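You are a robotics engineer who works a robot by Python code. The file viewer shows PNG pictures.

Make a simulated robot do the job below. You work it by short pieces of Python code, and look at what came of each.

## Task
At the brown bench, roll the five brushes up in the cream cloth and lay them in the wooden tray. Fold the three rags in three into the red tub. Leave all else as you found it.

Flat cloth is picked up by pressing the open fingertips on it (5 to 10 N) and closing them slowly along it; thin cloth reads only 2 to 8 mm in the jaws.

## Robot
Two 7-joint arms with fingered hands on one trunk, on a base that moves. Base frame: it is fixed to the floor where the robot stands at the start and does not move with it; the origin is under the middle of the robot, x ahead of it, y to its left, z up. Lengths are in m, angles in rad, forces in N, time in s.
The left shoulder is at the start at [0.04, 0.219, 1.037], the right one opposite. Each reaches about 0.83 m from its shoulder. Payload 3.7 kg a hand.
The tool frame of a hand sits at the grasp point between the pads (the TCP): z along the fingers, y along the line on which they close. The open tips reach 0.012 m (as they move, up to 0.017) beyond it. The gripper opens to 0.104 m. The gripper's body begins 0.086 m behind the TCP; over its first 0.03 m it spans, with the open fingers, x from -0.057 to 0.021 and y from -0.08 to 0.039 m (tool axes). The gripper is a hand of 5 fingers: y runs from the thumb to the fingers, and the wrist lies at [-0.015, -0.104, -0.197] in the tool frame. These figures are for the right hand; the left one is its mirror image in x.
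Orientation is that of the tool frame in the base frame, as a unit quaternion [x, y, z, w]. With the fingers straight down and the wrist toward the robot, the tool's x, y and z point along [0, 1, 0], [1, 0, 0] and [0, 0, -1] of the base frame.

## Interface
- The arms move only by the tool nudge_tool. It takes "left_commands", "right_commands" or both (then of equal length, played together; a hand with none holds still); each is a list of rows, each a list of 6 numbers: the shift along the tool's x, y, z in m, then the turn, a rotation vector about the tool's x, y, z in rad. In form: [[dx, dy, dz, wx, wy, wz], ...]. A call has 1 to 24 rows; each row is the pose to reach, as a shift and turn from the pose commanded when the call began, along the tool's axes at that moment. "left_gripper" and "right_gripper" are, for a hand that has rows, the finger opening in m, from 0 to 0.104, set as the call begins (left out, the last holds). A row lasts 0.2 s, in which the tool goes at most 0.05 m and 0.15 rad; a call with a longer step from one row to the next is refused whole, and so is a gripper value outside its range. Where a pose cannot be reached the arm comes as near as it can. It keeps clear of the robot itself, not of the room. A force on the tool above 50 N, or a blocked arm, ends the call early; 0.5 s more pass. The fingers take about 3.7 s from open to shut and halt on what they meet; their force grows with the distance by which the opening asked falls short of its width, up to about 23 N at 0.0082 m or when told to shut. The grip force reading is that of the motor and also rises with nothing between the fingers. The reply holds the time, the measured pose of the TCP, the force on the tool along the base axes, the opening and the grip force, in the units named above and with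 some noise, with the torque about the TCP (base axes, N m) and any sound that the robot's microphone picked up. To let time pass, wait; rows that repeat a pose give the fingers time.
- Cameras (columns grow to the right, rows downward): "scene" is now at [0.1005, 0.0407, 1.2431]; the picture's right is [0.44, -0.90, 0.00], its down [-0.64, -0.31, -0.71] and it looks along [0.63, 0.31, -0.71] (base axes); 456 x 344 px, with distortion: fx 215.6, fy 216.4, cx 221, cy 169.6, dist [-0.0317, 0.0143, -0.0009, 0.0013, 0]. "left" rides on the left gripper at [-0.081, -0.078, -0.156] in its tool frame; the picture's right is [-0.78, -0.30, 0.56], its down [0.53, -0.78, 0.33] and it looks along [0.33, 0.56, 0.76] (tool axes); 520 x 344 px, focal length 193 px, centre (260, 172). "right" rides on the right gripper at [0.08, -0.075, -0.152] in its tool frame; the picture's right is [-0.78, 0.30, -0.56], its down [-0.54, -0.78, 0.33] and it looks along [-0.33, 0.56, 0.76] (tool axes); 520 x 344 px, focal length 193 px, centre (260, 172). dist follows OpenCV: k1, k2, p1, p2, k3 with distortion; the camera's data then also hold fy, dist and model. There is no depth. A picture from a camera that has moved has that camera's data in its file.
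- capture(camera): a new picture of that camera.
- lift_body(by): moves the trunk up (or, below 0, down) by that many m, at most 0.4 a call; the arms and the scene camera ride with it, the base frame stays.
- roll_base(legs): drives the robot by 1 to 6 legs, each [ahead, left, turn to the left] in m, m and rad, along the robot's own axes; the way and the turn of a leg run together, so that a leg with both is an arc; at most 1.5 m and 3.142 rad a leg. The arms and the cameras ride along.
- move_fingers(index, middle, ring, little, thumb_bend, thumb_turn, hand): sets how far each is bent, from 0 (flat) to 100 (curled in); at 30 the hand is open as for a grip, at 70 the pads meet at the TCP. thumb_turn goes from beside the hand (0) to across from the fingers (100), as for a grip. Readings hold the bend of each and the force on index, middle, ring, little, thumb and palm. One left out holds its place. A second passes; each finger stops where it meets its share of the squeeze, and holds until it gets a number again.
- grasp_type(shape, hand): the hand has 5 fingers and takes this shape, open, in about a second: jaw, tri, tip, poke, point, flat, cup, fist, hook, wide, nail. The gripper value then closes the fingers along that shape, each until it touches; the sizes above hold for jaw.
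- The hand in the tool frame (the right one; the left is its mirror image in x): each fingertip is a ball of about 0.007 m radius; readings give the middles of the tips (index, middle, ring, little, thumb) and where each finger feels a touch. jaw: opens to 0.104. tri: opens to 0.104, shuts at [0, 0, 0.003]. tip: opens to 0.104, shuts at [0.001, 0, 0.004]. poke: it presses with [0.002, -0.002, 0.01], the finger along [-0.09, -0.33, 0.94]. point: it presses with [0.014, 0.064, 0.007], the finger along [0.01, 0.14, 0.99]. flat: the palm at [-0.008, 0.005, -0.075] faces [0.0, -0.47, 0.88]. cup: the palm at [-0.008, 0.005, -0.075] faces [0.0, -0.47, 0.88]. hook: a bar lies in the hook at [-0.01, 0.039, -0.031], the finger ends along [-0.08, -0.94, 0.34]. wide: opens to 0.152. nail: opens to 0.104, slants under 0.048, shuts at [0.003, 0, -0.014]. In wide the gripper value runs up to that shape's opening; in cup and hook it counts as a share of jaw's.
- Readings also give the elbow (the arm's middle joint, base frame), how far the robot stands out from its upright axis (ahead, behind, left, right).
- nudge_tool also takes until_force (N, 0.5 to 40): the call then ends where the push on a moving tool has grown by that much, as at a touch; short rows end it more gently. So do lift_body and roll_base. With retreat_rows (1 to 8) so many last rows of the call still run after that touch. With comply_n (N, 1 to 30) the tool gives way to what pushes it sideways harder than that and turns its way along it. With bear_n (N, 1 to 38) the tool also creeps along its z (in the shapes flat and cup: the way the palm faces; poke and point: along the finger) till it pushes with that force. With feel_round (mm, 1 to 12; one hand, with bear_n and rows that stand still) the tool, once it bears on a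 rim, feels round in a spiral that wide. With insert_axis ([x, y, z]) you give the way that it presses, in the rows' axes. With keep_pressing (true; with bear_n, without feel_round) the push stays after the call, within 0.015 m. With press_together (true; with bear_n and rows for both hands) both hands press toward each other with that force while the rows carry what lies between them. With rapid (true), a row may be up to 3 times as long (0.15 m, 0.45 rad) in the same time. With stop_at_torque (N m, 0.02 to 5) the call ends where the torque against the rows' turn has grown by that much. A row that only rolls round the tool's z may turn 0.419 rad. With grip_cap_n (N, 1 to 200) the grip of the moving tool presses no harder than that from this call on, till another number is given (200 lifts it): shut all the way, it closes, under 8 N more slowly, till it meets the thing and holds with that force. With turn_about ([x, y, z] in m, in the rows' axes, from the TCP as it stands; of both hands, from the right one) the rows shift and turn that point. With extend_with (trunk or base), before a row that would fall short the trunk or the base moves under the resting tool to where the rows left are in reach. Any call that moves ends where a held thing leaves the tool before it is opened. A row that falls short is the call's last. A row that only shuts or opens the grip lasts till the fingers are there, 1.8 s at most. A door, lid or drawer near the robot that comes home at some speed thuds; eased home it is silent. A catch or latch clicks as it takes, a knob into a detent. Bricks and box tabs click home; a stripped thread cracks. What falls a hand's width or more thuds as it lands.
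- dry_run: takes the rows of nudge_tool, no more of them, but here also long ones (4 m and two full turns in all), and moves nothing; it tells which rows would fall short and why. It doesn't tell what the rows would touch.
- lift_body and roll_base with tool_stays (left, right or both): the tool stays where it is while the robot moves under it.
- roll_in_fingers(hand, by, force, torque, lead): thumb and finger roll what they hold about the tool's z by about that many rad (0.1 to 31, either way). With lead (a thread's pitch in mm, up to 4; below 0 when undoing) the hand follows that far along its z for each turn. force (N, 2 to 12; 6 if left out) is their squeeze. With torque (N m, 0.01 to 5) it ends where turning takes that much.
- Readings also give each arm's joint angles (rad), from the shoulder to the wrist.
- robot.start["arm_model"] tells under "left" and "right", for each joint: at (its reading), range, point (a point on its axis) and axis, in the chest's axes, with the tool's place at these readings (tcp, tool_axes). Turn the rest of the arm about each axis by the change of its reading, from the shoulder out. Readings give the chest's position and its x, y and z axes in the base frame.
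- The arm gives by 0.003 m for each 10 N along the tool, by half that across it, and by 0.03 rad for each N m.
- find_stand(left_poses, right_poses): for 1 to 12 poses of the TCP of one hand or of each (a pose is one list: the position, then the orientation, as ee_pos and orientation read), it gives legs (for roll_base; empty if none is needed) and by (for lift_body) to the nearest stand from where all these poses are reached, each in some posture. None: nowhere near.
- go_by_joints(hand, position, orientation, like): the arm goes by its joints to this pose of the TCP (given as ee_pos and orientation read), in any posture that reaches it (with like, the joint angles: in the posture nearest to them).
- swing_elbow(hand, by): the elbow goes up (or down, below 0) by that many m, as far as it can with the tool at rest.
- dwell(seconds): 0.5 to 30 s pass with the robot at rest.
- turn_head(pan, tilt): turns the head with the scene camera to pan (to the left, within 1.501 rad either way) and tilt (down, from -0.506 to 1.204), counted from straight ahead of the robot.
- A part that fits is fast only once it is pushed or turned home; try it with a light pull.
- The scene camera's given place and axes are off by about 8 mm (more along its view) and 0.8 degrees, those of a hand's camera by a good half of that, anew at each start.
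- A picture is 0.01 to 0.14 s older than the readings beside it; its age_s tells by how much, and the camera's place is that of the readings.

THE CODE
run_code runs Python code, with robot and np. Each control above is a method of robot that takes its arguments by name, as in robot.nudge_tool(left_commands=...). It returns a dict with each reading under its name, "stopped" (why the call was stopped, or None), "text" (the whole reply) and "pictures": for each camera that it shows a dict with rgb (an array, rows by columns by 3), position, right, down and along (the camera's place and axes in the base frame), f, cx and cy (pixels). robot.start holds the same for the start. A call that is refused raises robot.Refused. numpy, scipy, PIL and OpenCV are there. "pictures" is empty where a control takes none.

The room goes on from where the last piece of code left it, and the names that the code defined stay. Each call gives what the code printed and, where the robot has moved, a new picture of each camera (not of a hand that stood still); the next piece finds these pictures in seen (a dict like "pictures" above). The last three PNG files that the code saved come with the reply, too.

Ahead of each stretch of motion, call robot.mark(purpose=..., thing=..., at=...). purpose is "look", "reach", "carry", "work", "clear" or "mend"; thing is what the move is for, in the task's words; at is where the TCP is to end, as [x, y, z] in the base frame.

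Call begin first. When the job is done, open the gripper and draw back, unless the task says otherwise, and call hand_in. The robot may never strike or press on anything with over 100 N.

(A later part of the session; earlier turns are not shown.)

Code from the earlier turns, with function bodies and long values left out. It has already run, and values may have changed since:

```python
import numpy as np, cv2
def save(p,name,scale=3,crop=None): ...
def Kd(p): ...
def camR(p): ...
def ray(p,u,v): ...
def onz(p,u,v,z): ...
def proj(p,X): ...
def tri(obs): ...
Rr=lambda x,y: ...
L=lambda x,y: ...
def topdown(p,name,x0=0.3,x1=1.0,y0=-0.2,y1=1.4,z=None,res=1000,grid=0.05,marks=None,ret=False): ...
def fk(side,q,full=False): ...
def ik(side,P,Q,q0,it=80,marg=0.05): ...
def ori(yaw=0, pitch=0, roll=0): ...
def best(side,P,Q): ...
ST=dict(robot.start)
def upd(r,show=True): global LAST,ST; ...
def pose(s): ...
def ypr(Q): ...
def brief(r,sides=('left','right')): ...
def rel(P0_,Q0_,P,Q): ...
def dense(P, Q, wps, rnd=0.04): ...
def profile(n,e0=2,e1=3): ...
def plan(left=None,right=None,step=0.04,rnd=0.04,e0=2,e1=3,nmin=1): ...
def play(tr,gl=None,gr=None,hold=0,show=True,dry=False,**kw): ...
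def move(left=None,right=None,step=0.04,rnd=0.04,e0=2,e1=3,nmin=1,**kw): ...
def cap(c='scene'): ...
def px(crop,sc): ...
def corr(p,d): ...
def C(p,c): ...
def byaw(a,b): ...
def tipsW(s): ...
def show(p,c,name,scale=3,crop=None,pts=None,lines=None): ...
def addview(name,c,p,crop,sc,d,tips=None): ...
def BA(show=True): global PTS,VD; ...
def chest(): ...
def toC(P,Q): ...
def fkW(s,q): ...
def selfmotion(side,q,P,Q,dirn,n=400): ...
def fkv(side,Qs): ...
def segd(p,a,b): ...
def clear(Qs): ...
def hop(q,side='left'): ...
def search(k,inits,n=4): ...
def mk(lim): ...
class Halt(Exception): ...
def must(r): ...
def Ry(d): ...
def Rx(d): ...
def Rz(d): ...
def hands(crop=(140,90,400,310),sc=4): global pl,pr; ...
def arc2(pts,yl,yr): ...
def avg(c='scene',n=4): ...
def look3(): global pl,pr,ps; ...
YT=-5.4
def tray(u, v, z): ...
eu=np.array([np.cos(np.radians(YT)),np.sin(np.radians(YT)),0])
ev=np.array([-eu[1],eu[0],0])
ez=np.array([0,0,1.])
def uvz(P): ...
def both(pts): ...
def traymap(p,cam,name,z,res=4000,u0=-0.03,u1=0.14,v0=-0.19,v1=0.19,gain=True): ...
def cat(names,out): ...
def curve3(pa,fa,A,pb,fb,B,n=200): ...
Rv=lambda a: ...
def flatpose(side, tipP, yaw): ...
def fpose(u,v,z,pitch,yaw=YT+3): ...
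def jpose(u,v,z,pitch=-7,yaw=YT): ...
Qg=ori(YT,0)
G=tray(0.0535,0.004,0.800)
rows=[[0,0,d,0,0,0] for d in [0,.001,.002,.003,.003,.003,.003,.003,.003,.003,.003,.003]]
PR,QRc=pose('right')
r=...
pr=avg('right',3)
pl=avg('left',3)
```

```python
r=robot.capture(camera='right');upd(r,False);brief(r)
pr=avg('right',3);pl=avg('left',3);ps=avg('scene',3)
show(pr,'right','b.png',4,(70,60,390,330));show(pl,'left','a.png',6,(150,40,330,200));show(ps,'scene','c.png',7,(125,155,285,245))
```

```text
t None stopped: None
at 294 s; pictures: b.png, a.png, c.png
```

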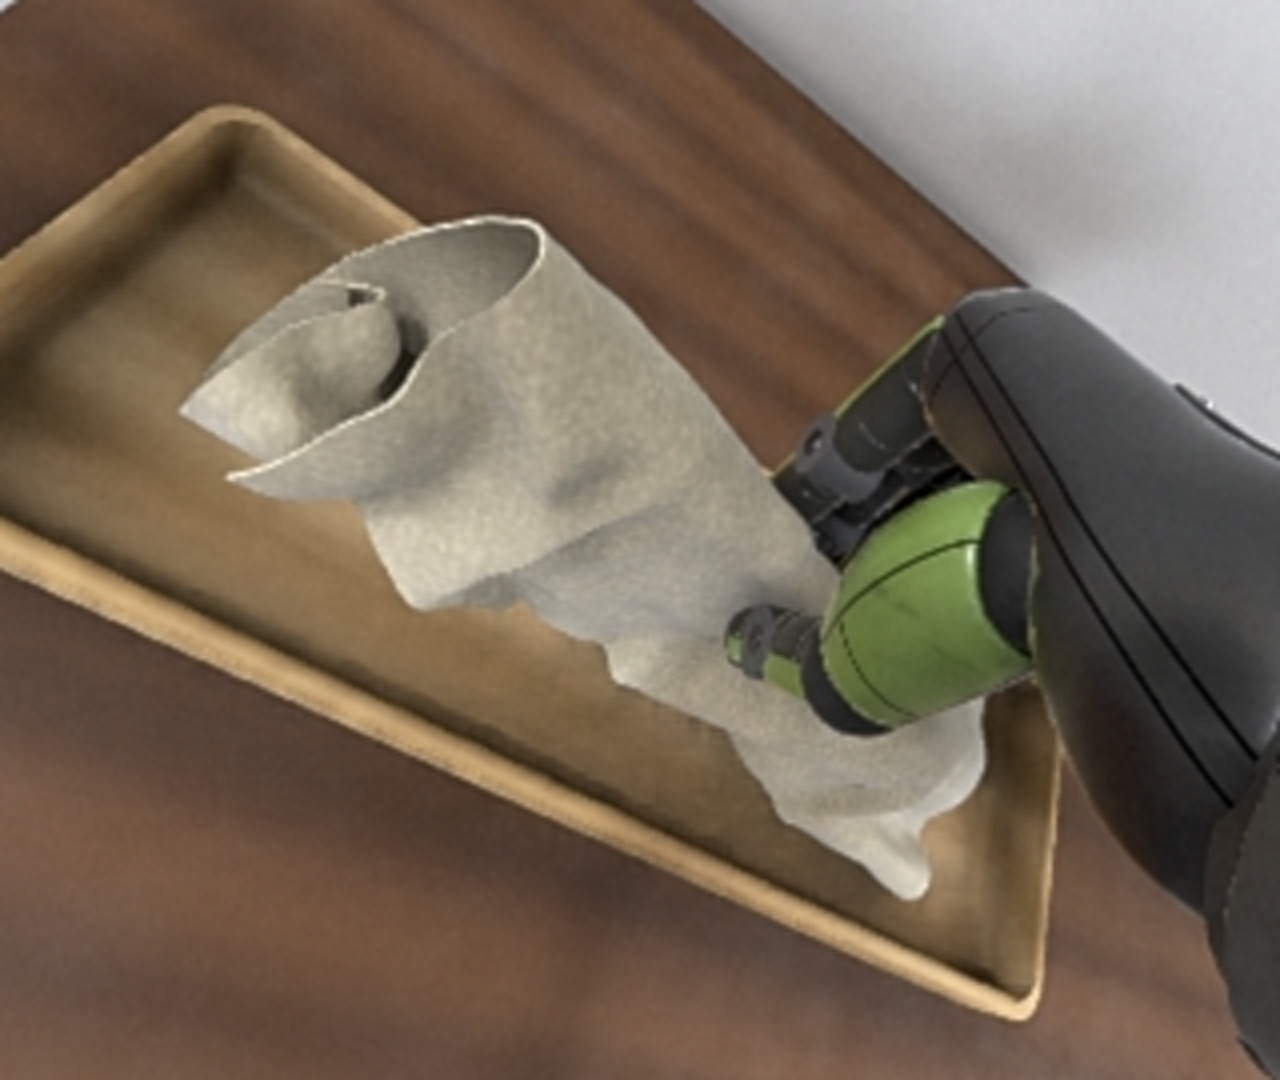

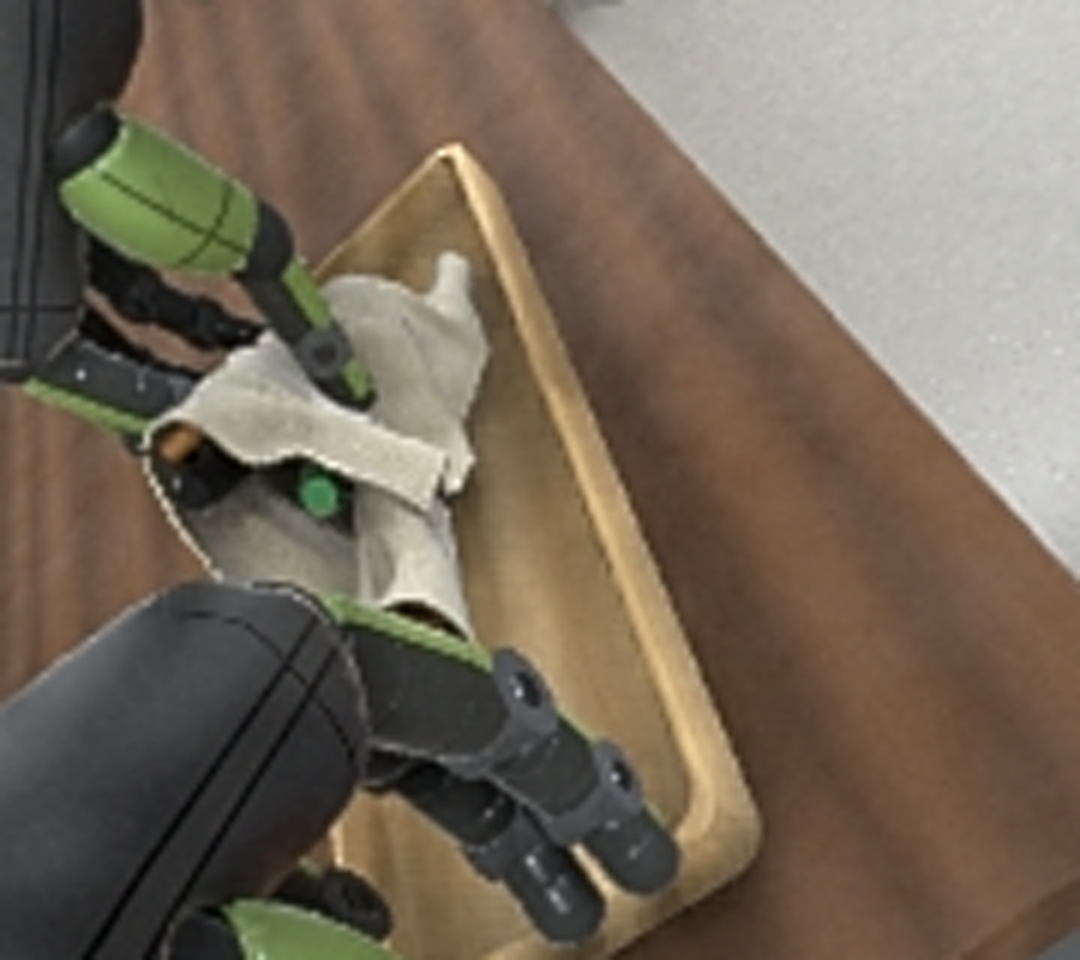

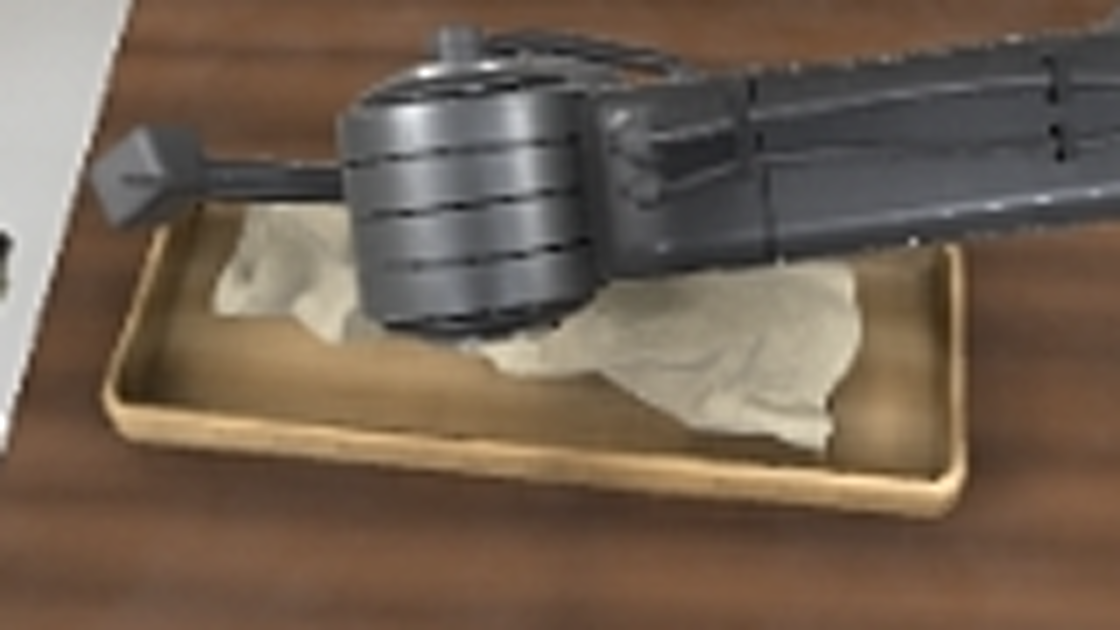

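```python
Cl=C(pl,'left');Cr=C(pr,'right');Cs=C(ps,'scene')
fl=px((150,40),6);fr=px((70,60),4);fs=px((125,155),7)
def onv(Cp,uv,v):
    o,d=ray(Cp,*uv);t=(v-(o-tray(0,0,0))@ev)/(d@ev);return uvz(o+t*d).round(4)
for n,a in dict(red=(180,440),black=(200,480),green=(320,495),inner=(430,620)).items(): print(n,onv(Cl,fl(*a),0.095),onv(Cl,fl(*a),0.11))
for n,obs in dict(rtail=[(Cl,*fl(452,256)),(Cr,*fr(912,893)),(Cs,*fs(826,447))],lcorner=[(Cl,*fl(432,508)),(Cr,*fr(228,480))],mouthtop=[(Cl,*fl(150,435)),(Cr,*fr(535,225))],nearfoldL=[(Cr,*fr(182,410)),(Cs,*fs(216,310))],rfar=[(Cl,*fl(340,278)),(Cs,*fs(855,275))]).items():
    X,e=tri(obs);print(n,uvz(X).round(4),e)
```

```text
red [0.0354 0.095  0.9211] [0.0274 0.11   0.928 ]
black [0.0411 0.095  0.9118] [0.0327 0.11   0.9194]
green [0.0275 0.095  0.8895] [0.02   0.11   0.8985]
inner [0.04   0.095  0.8409] [0.0317 0.11   0.8531]
rtail [ 0.016  -0.1215  0.7964] [0.0002, 0.0001, 0.0]
lcorner [0.0093 0.108  0.8762] [0.0016, 0.0016]
mouthtop [0.0432 0.0915 0.9267] [0.0035, 0.0035]
nearfoldL [0.0233 0.1252 0.8551] [0.0006, 0.0006]
rfar [ 0.0668 -0.1289  0.8247] [0.0136, 0.0136]
at 294 s; pictures: none, as the robot has not moved
```

```python
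robot.mark(purpose='mend',thing='cream cloth roll: set it back in the tray',at=list(map(float,tray(0.058,0.004,0.815))))
r=move(right=[(tray(0.059,0.004,0.815),Qg)],step=0.007,until_force=6)
PR,QRc=pose('right')
robot.mark(purpose='clear',thing='cream cloth roll',at=list(map(float,tray(0.056,0.004,0.86))))
tr={'right':[(PR+d*ez-0.003*eu*min(1,i/5),Qg) for i,d in enumerate([0,0,0,0,0.001,0.002,0.003,0.005,0.008,0.014,0.024,0.036,0.045,0.05])]}
r=play(tr,gr=0.066)
pr=avg('right',3);pl=avg('left',3)
traymap(pr,'right','b.png',0.799,3400);show(pl,'left','a.png',7,(190,40,340,220))
```

```text
t 296.1 stopped: stopped in row 8 (right hand): the force on the tool changed by as much as was asked; the commanded pose now lies on the row's line, as far along as the tool got
  R [0.5477 1.1028 0.8238] [-5.8 -0.   0. ] F [0.6, 0.1, 1.1] w 0.0004 g 17.1 ff [3.7, 3.0, 0.3, 0.4, 1.4, 0.1]
t 299.5 stopped: None
  R [0.5438 1.1023 0.8737] [-5.2 -0.1 -0.1] F [0.6, -0.4, 0.7] w 0.0654 g 0.0 ff [0.1, 0.0, 0.0, 0.1, 0.0, 0.1]
at 300 s; pictures: scene, right, b.png, a.png
```

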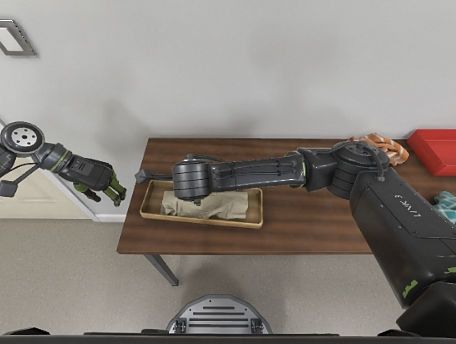

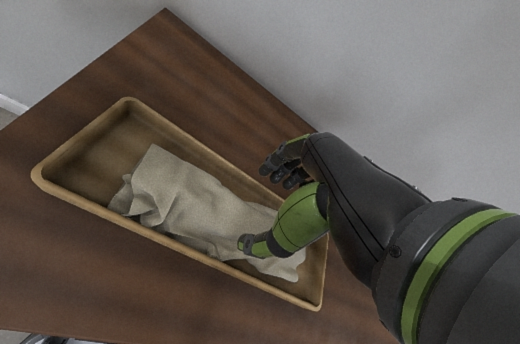

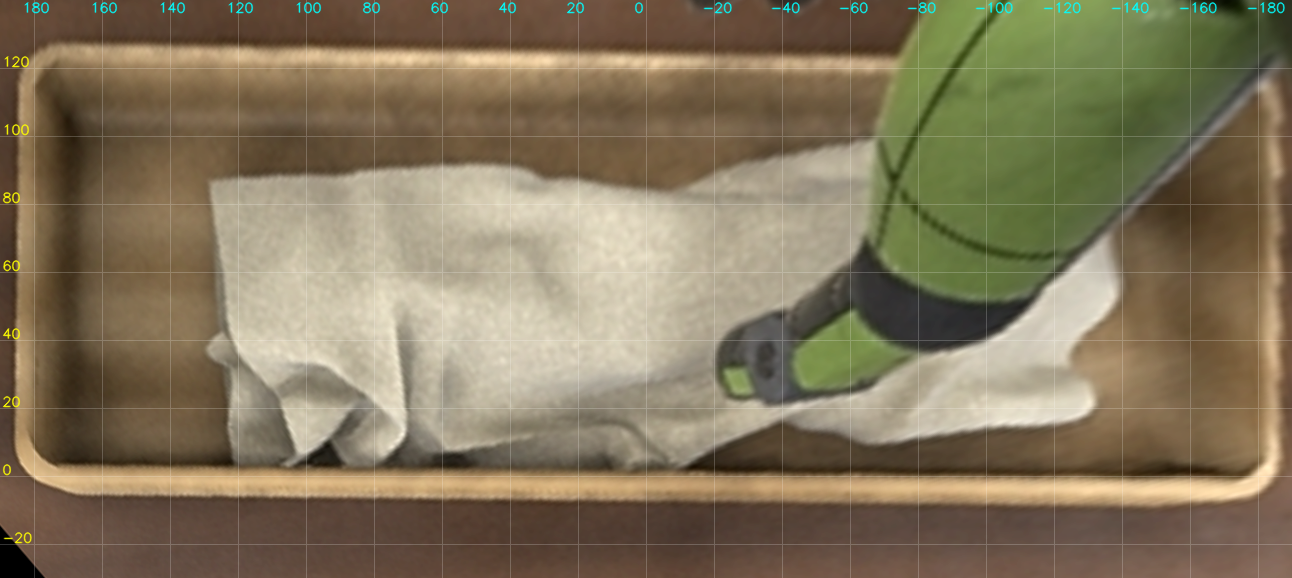

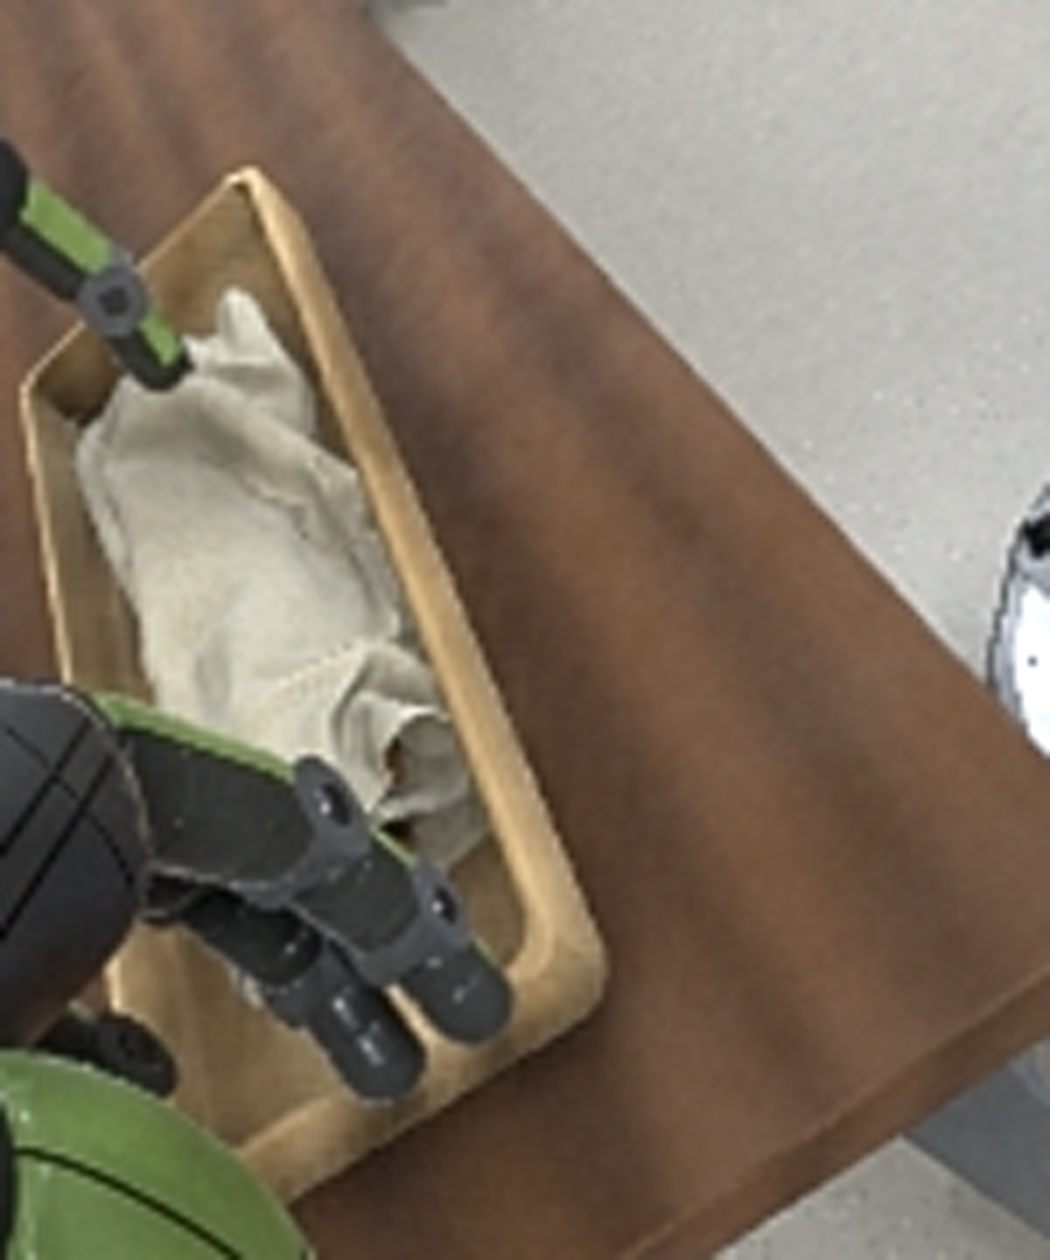

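```python
QLe=ori(YT-6,0);QRe=ori(YT+6,0)
tr=plan(left=[(tray(0.02,0.20,0.885),ori(-60)),(tray(0.048,0.114,0.862),QLe)],right=[(tray(0.055,-0.116,0.862),QRe)],step=0.04,rnd=0.04)
play(tr,dry=True)
print(ST['left_joint angles'],ST['right_joint angles'],ST['right_elbow'])
```

```text
14 rows; dry: every row is in reach
left fingertips at the last pose, as now bent (base frame): [[0.572, 1.198, 0.858], [0.576, 1.216, 0.858], [0.544, 1.238, 0.918], [0.546, 1.25, 0.924], [0.518, 1.218, 0.859]]
right fingertips at the last pose, as now bent (base frame): [[0.572, 0.99, 0.858], [0.572, 0.973, 0.858], [0.572, 0.956, 0.862], [0.574, 0.942, 0.874], [0.491, 0.983, 0.859]]
[0.649, 1.155, -0.73, 1.731, 1.859, -1.386, -1.295] [1.225, 0.148, -1.592, 1.859, 0.586, -1.73, 1.738] [0.458, 0.802, 1.0711]
at 300 s; pictures: scene
```

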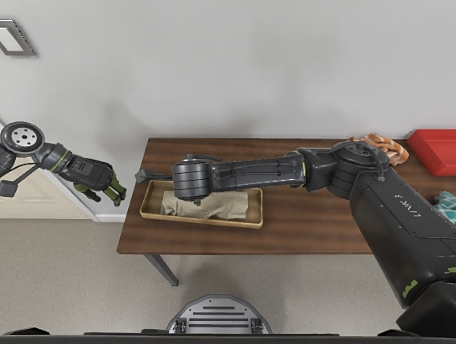

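```python
robot.mark(purpose='mend',thing='cream cloth roll: take it by both ends',at=list(map(float,tray(0.052,0,0.80))))
r=upd(robot.grasp_type(shape='tri',hand='right'),False)
tr=plan(left=[(tray(0.02,0.20,0.885),ori(-60)),(tray(0.048,0.114,0.862),QLe)],right=[(tray(0.055,-0.116,0.862),QRe)],step=0.04,rnd=0.04)
r=must(play(tr,gl=0.066,gr=0.066))
pr=avg('right',4);pl=avg('left',4);ps=avg('scene',4)
traymap(pl,'left','a.png',0.798,3400);traymap(pr,'right','b.png',0.795,3400);traymap(ps,'scene','c.png',0.797,3400);
```

```text
t 304.0 stopped: None
  L [0.5468 1.2121 0.8622] [-11.3   0.2  -0.1] F [-0.2, 0.0, 0.3] w 0.0642 g 0.0 ff [0.1, 0.1, 0.0, 0.1, 0.0, 0.1]
  R [0.5324 0.9832 0.8615] [0.6 0.  0.2] F [0.3, -0.1, 0.7] w 0.066 g 0.1 ff [0.1, 0.0, 0.0, 0.1, 0.0, 0.1]
at 304 s; pictures: scene, right, left, a.png, b.png, c.png
```

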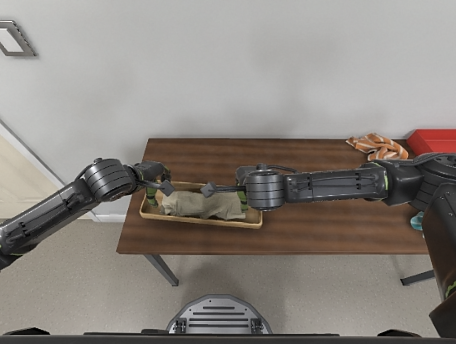

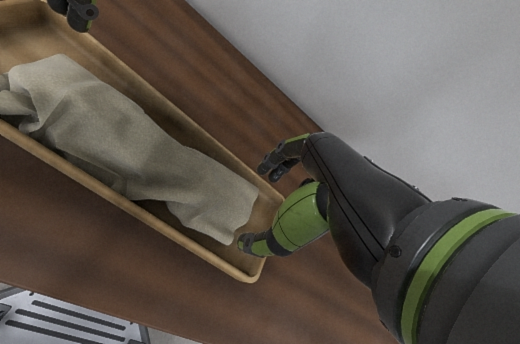

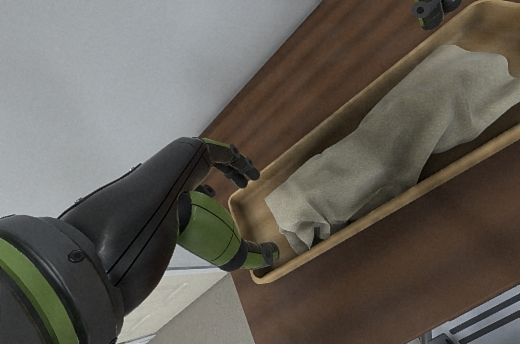

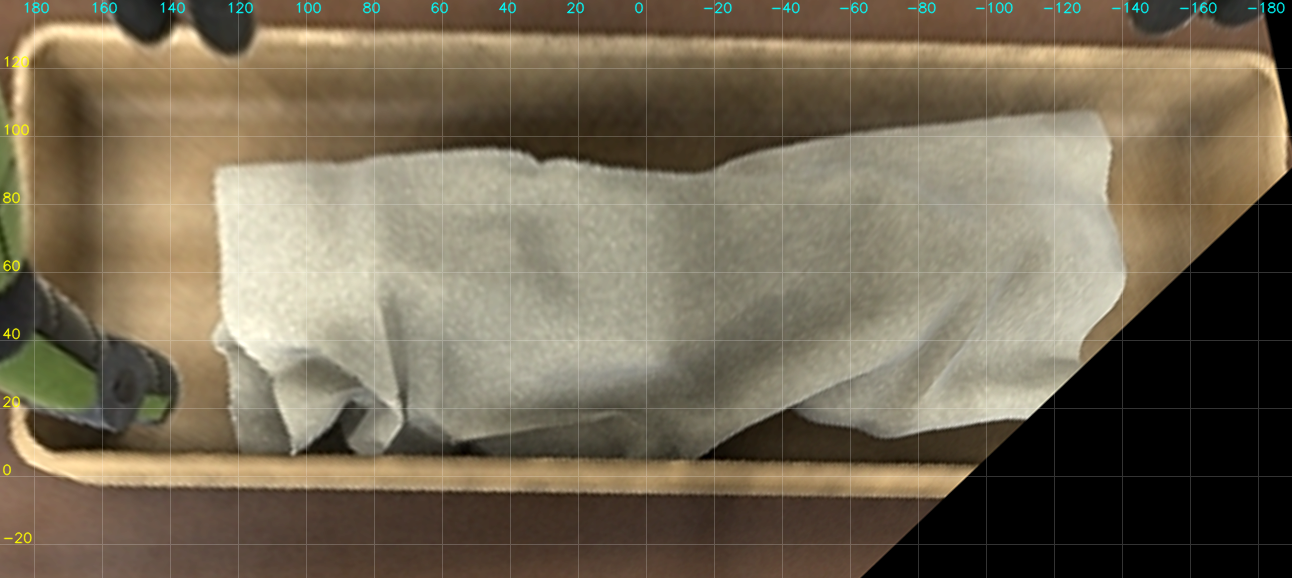

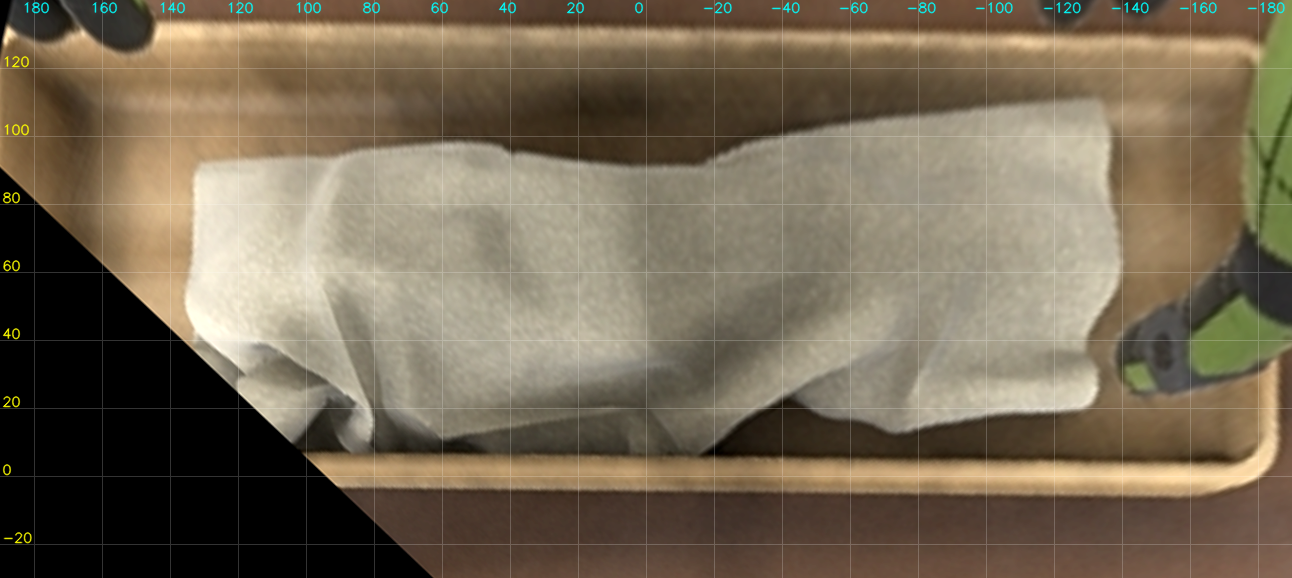

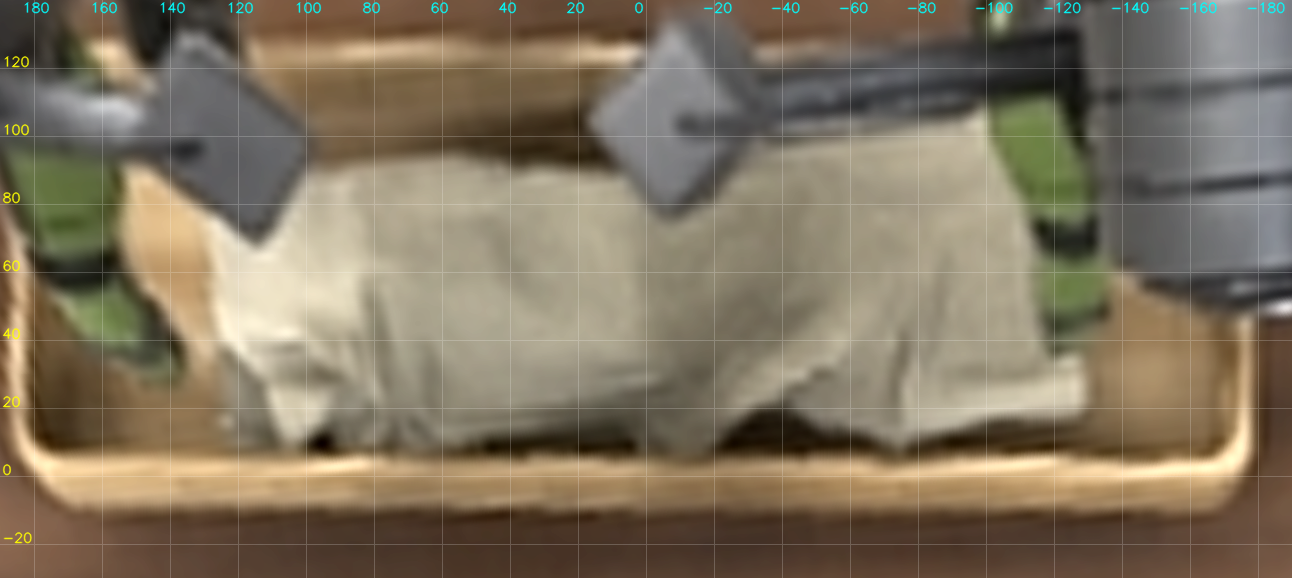

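```python
GL=tray(0.054,0.107,0.80);GR=tray(0.056,-0.113,0.80)
r=must(move(left=[(GL+0.04*ez,QLe),(GL+0.016*ez,QLe)],right=[(GR+0.036*ez,QRe),(GR+0.012*ez,QRe)],step=0.013,rnd=0.01,gl=0.061,gr=0.062))
z=[[0]*6]*8
r=upd(robot.nudge_tool(left_commands=z,right_commands=z,bear_n=5))
for s in ('left','right'): print(np.array([uvz(p) for p in tipsW(s)]).round(4)[[0,1,4]],r.get(s+'_touch'),r.get(s+'_mean force'))
hands((200,110,480,320),4)
```

```text
t 306.0 stopped: None
  L [0.5516 1.2061 0.816 ] [-11.4  -0.3   0.1] F [-0.2, 0.1, 0.2] w 0.0598 g 0.1 ff [0.0, 0.0, 0.1, 0.0, 0.1, 0.0]
  R [0.533  0.9869 0.8121] [0.6 0.  0.2] F [0.6, -0.1, 1.0] w 0.0612 g 0.1 ff [0.0, 0.0, 0.0, 0.1, 0.0, 0.0]
t 308.1 stopped: None
  L [0.5514 1.2056 0.8012] [-11.4  -0.    0.3] F [-0.2, 0.6, 3.2] w 0.0598 g 0.0 ff [0.0, 0.1, 0.1, 0.0, 0.1, 0.0]
  R [0.5325 0.9865 0.8035] [0.6 0.  0.2] F [0.5, -0.1, 1.0] w 0.0612 g 0.2 ff [0.0, 0.0, 0.1, 0.0, 0.1, 0.0]
[[0.0896 0.094  0.7973]
 [0.0913 0.1119 0.797 ]
 [0.0161 0.1108 0.7987]] None [-0.19, 0.13, 0.79]
[[ 0.0915 -0.0999  0.7993]
 [ 0.0941 -0.1172  0.8   ]
 [ 0.0167 -0.1168  0.7999]] None [0.56, -0.13, 0.86]
at 308 s; pictures: scene, right, left, a.png, b.png
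```

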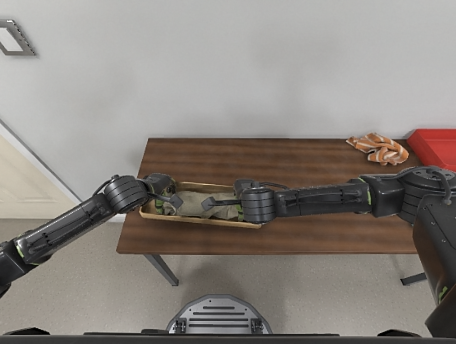

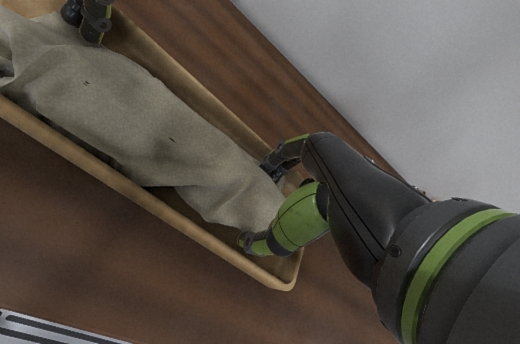

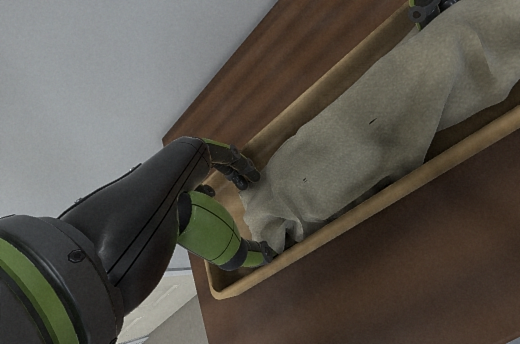

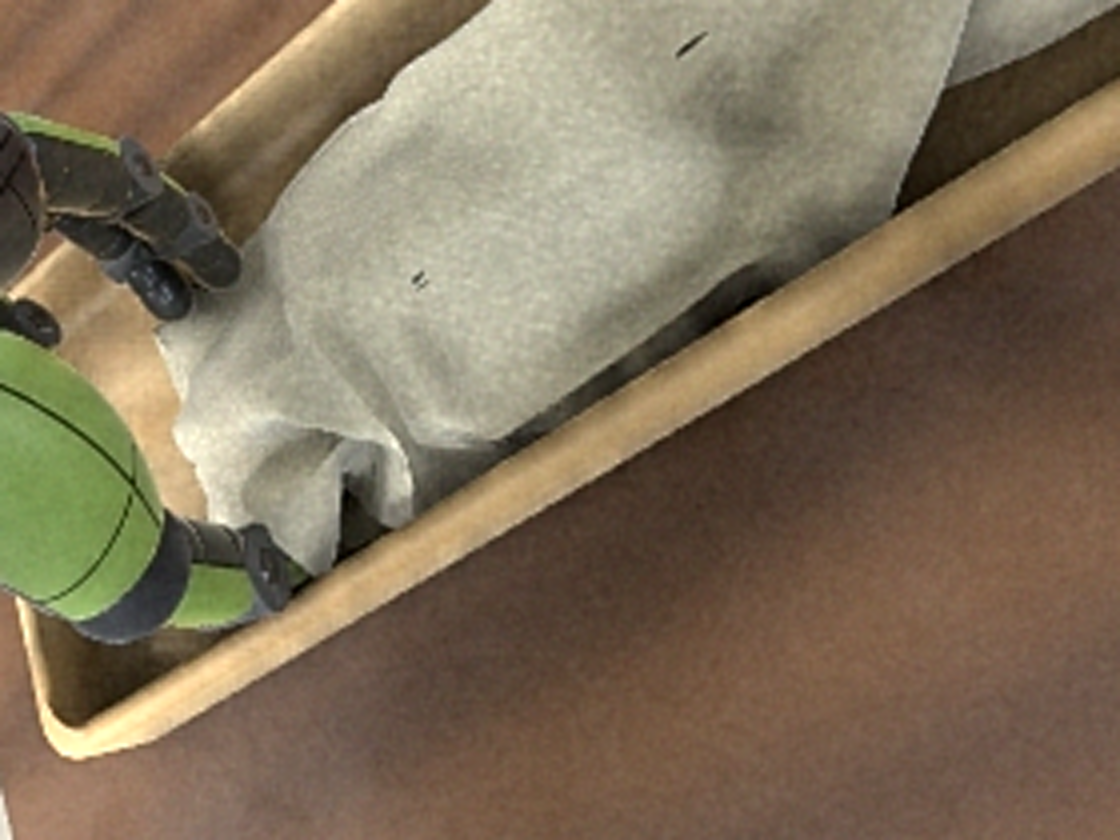

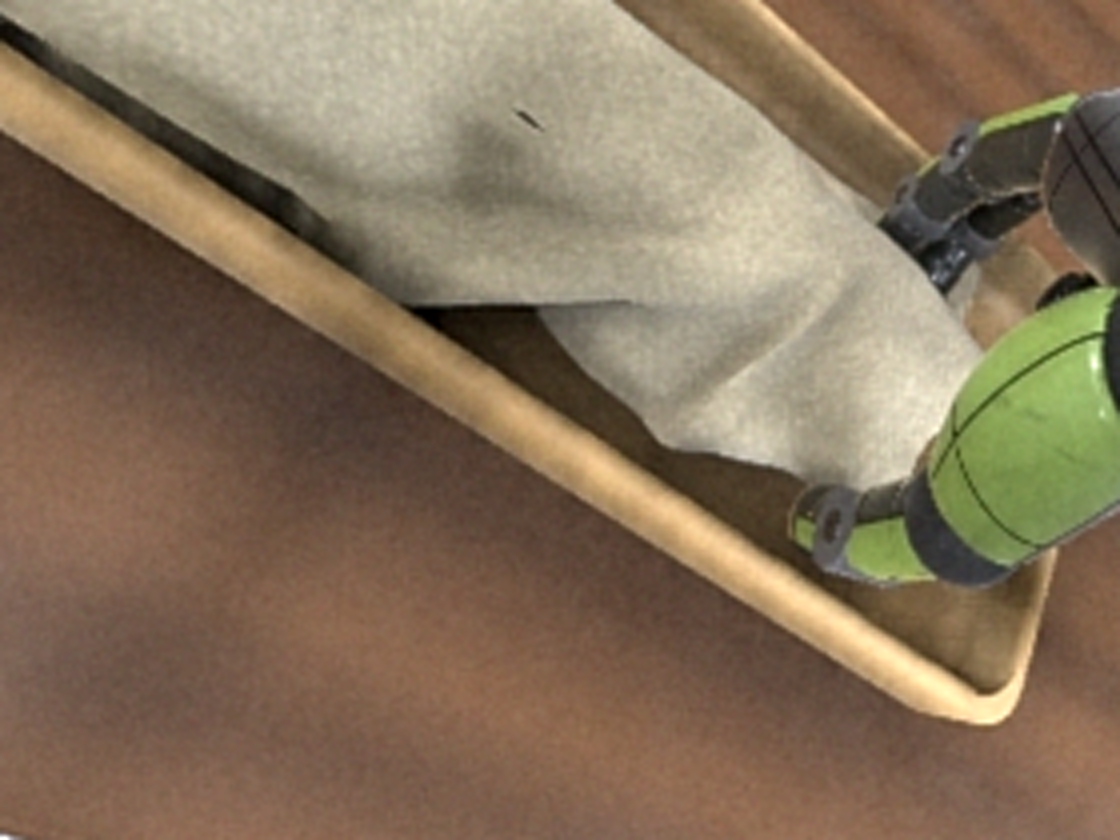

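```python
zl=[[0]*6]*5;zr=[[0,0,d,0,0,0] for d in (.002,.004,.005,.005,.005)]
r=upd(robot.nudge_tool(left_commands=zl,right_commands=zr,bear_n=5))
z=[[0]*6]*13
r=upd(robot.nudge_tool(left_commands=z,right_commands=z,left_gripper=0,right_gripper=0,bear_n=4,grip_cap_n=15))
for s in ('left','right'): print(np.array([uvz(p) for p in tipsW(s)]).round(4)[[0,1,4]],r.get(s+'_touch'),r.get(s+'_mean force'))
hands((200,90,500,320),4)
```

```text
t 309.4 stopped: None
  L [0.5513 1.2061 0.8012] [-11.4   0.1   0.3] F [-0.5, 0.7, 5.0] w 0.06 g 0.0 ff [0.0, 0.0, 0.0, 0.0, 0.3, 0.0]
  R [0.5326 0.987  0.7991] [0.6 0.4 0.2] F [-1.3, -0.5, 4.6] w 0.0612 g 0.1 ff [0.0, 2.0, 0.1, 0.1, 0.1, 0.1]
t 315.1 stopped: None
  L [0.5511 1.2058 0.8026] [-11.4  -0.3   0.2] F [-0.6, 0.7, 3.3] w 0.0006 g 14.5 ff [0.3, 0.4, 0.1, 0.0, 1.6, 0.0]
  R [0.5336 0.987  0.8008] [0.5 0.1 0.2] F [0.8, -1.4, 4.2] w 0.0 g 14.9 ff [0.1, 0.1, 0.0, 0.0, 0.0, 0.0]
[[0.0535 0.1007 0.7994]
 [0.0549 0.1138 0.7983]
 [0.0353 0.1075 0.8   ]] [[-0.0065, 0.0069, -0.0134], [0.0075, -0.007, 0.0035], None, None, [-0.0023, -0.0113, 0.004]] [-0.75, 1.1, 4.61]
[[ 0.059  -0.1022  0.7969]
 [ 0.0584 -0.1182  0.7975]
 [ 0.0471 -0.1124  0.7973]] None [0.84, -1.35, 4.02]
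at 316 s; pictures: scene, right, left, a.png, b.png
```

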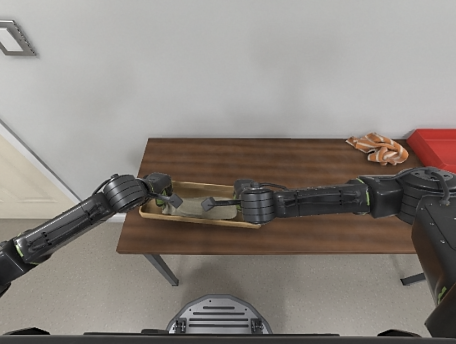

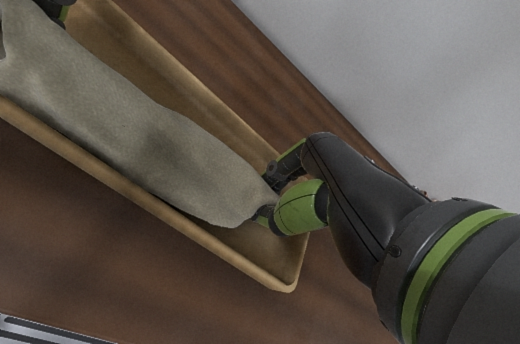

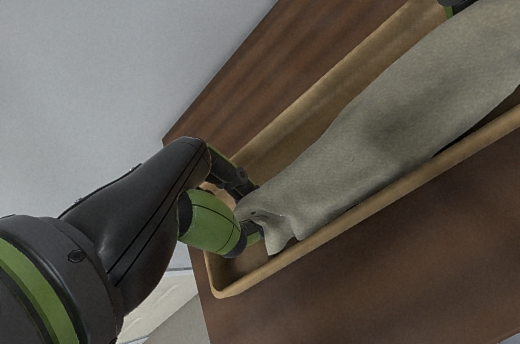

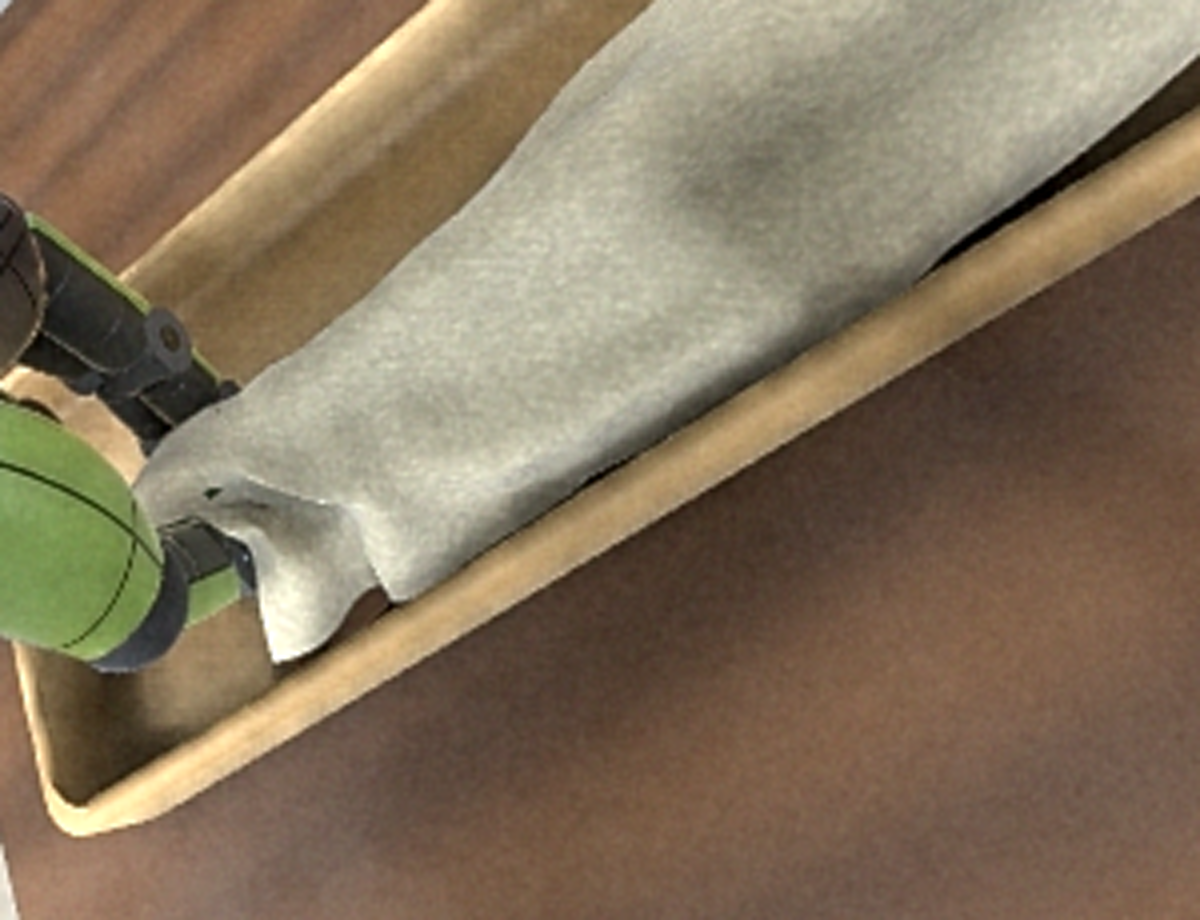

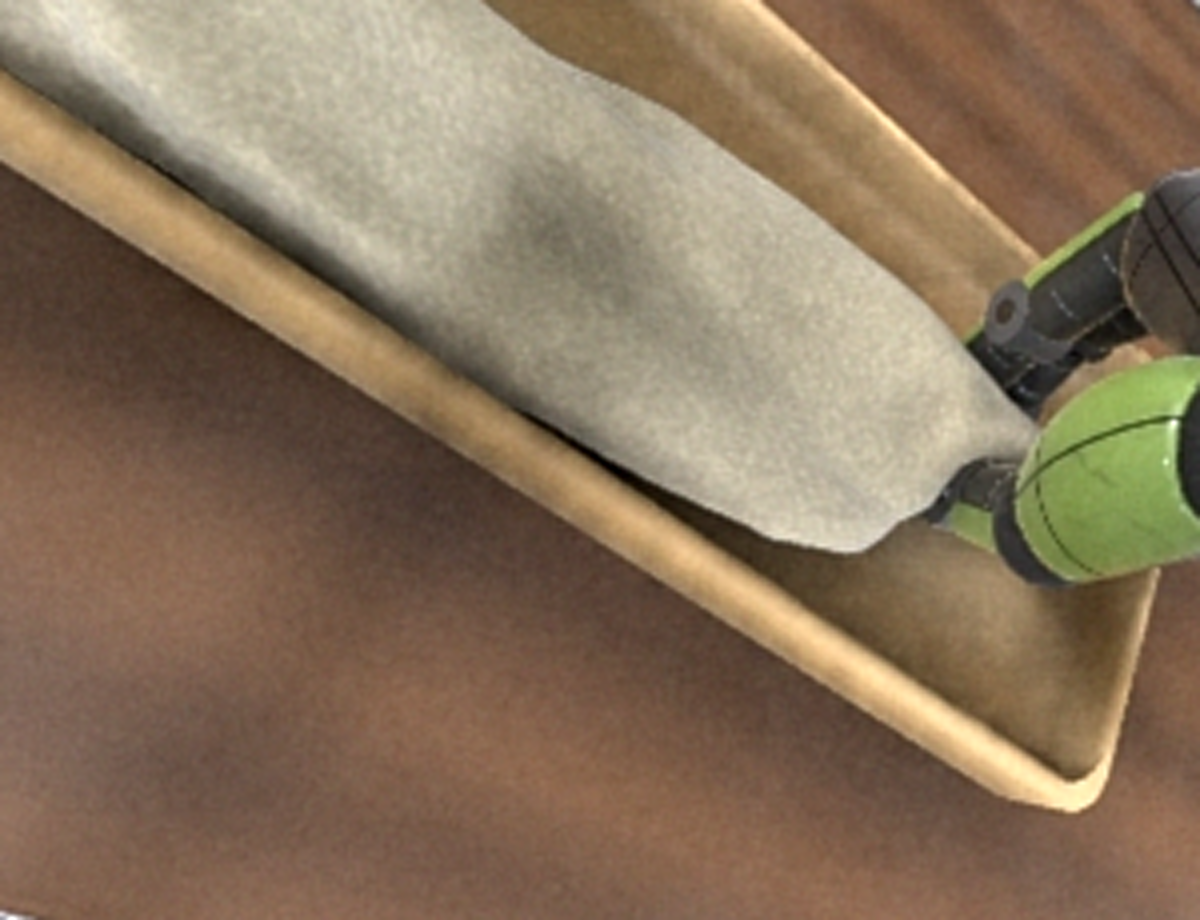

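```python
PL,QLc=pose('left');PR,QRc=pose('right')
robot.mark(purpose='mend',thing='cream cloth roll: carry it back to the free bench to roll it anew',at=[0.56,0.72,0.80])
r=move(left=[(PL+0.05*ez,QLc)],right=[(PR+0.048*ez,QRc)],step=0.007)
hands((200,40,520,320),4)
```

```text
t 318.6 stopped: None
  L [0.5509 1.2064 0.8512] [-11.4  -0.4   0.3] F [-0.2, 0.0, -0.3] w 0.0004 g 6.5 ff [0.4, 0.1, 0.1, 0.0, 1.5, 0.1]
  R [0.5326 0.9867 0.8472] [0.6 0.  0.2] F [0.4, -0.3, 0.3] w 0.0 g 14.9 ff [0.0, 0.0, 0.0, 0.1, 0.1, 0.0]
at 319 s; pictures: scene, right, left, a.png, b.png
```

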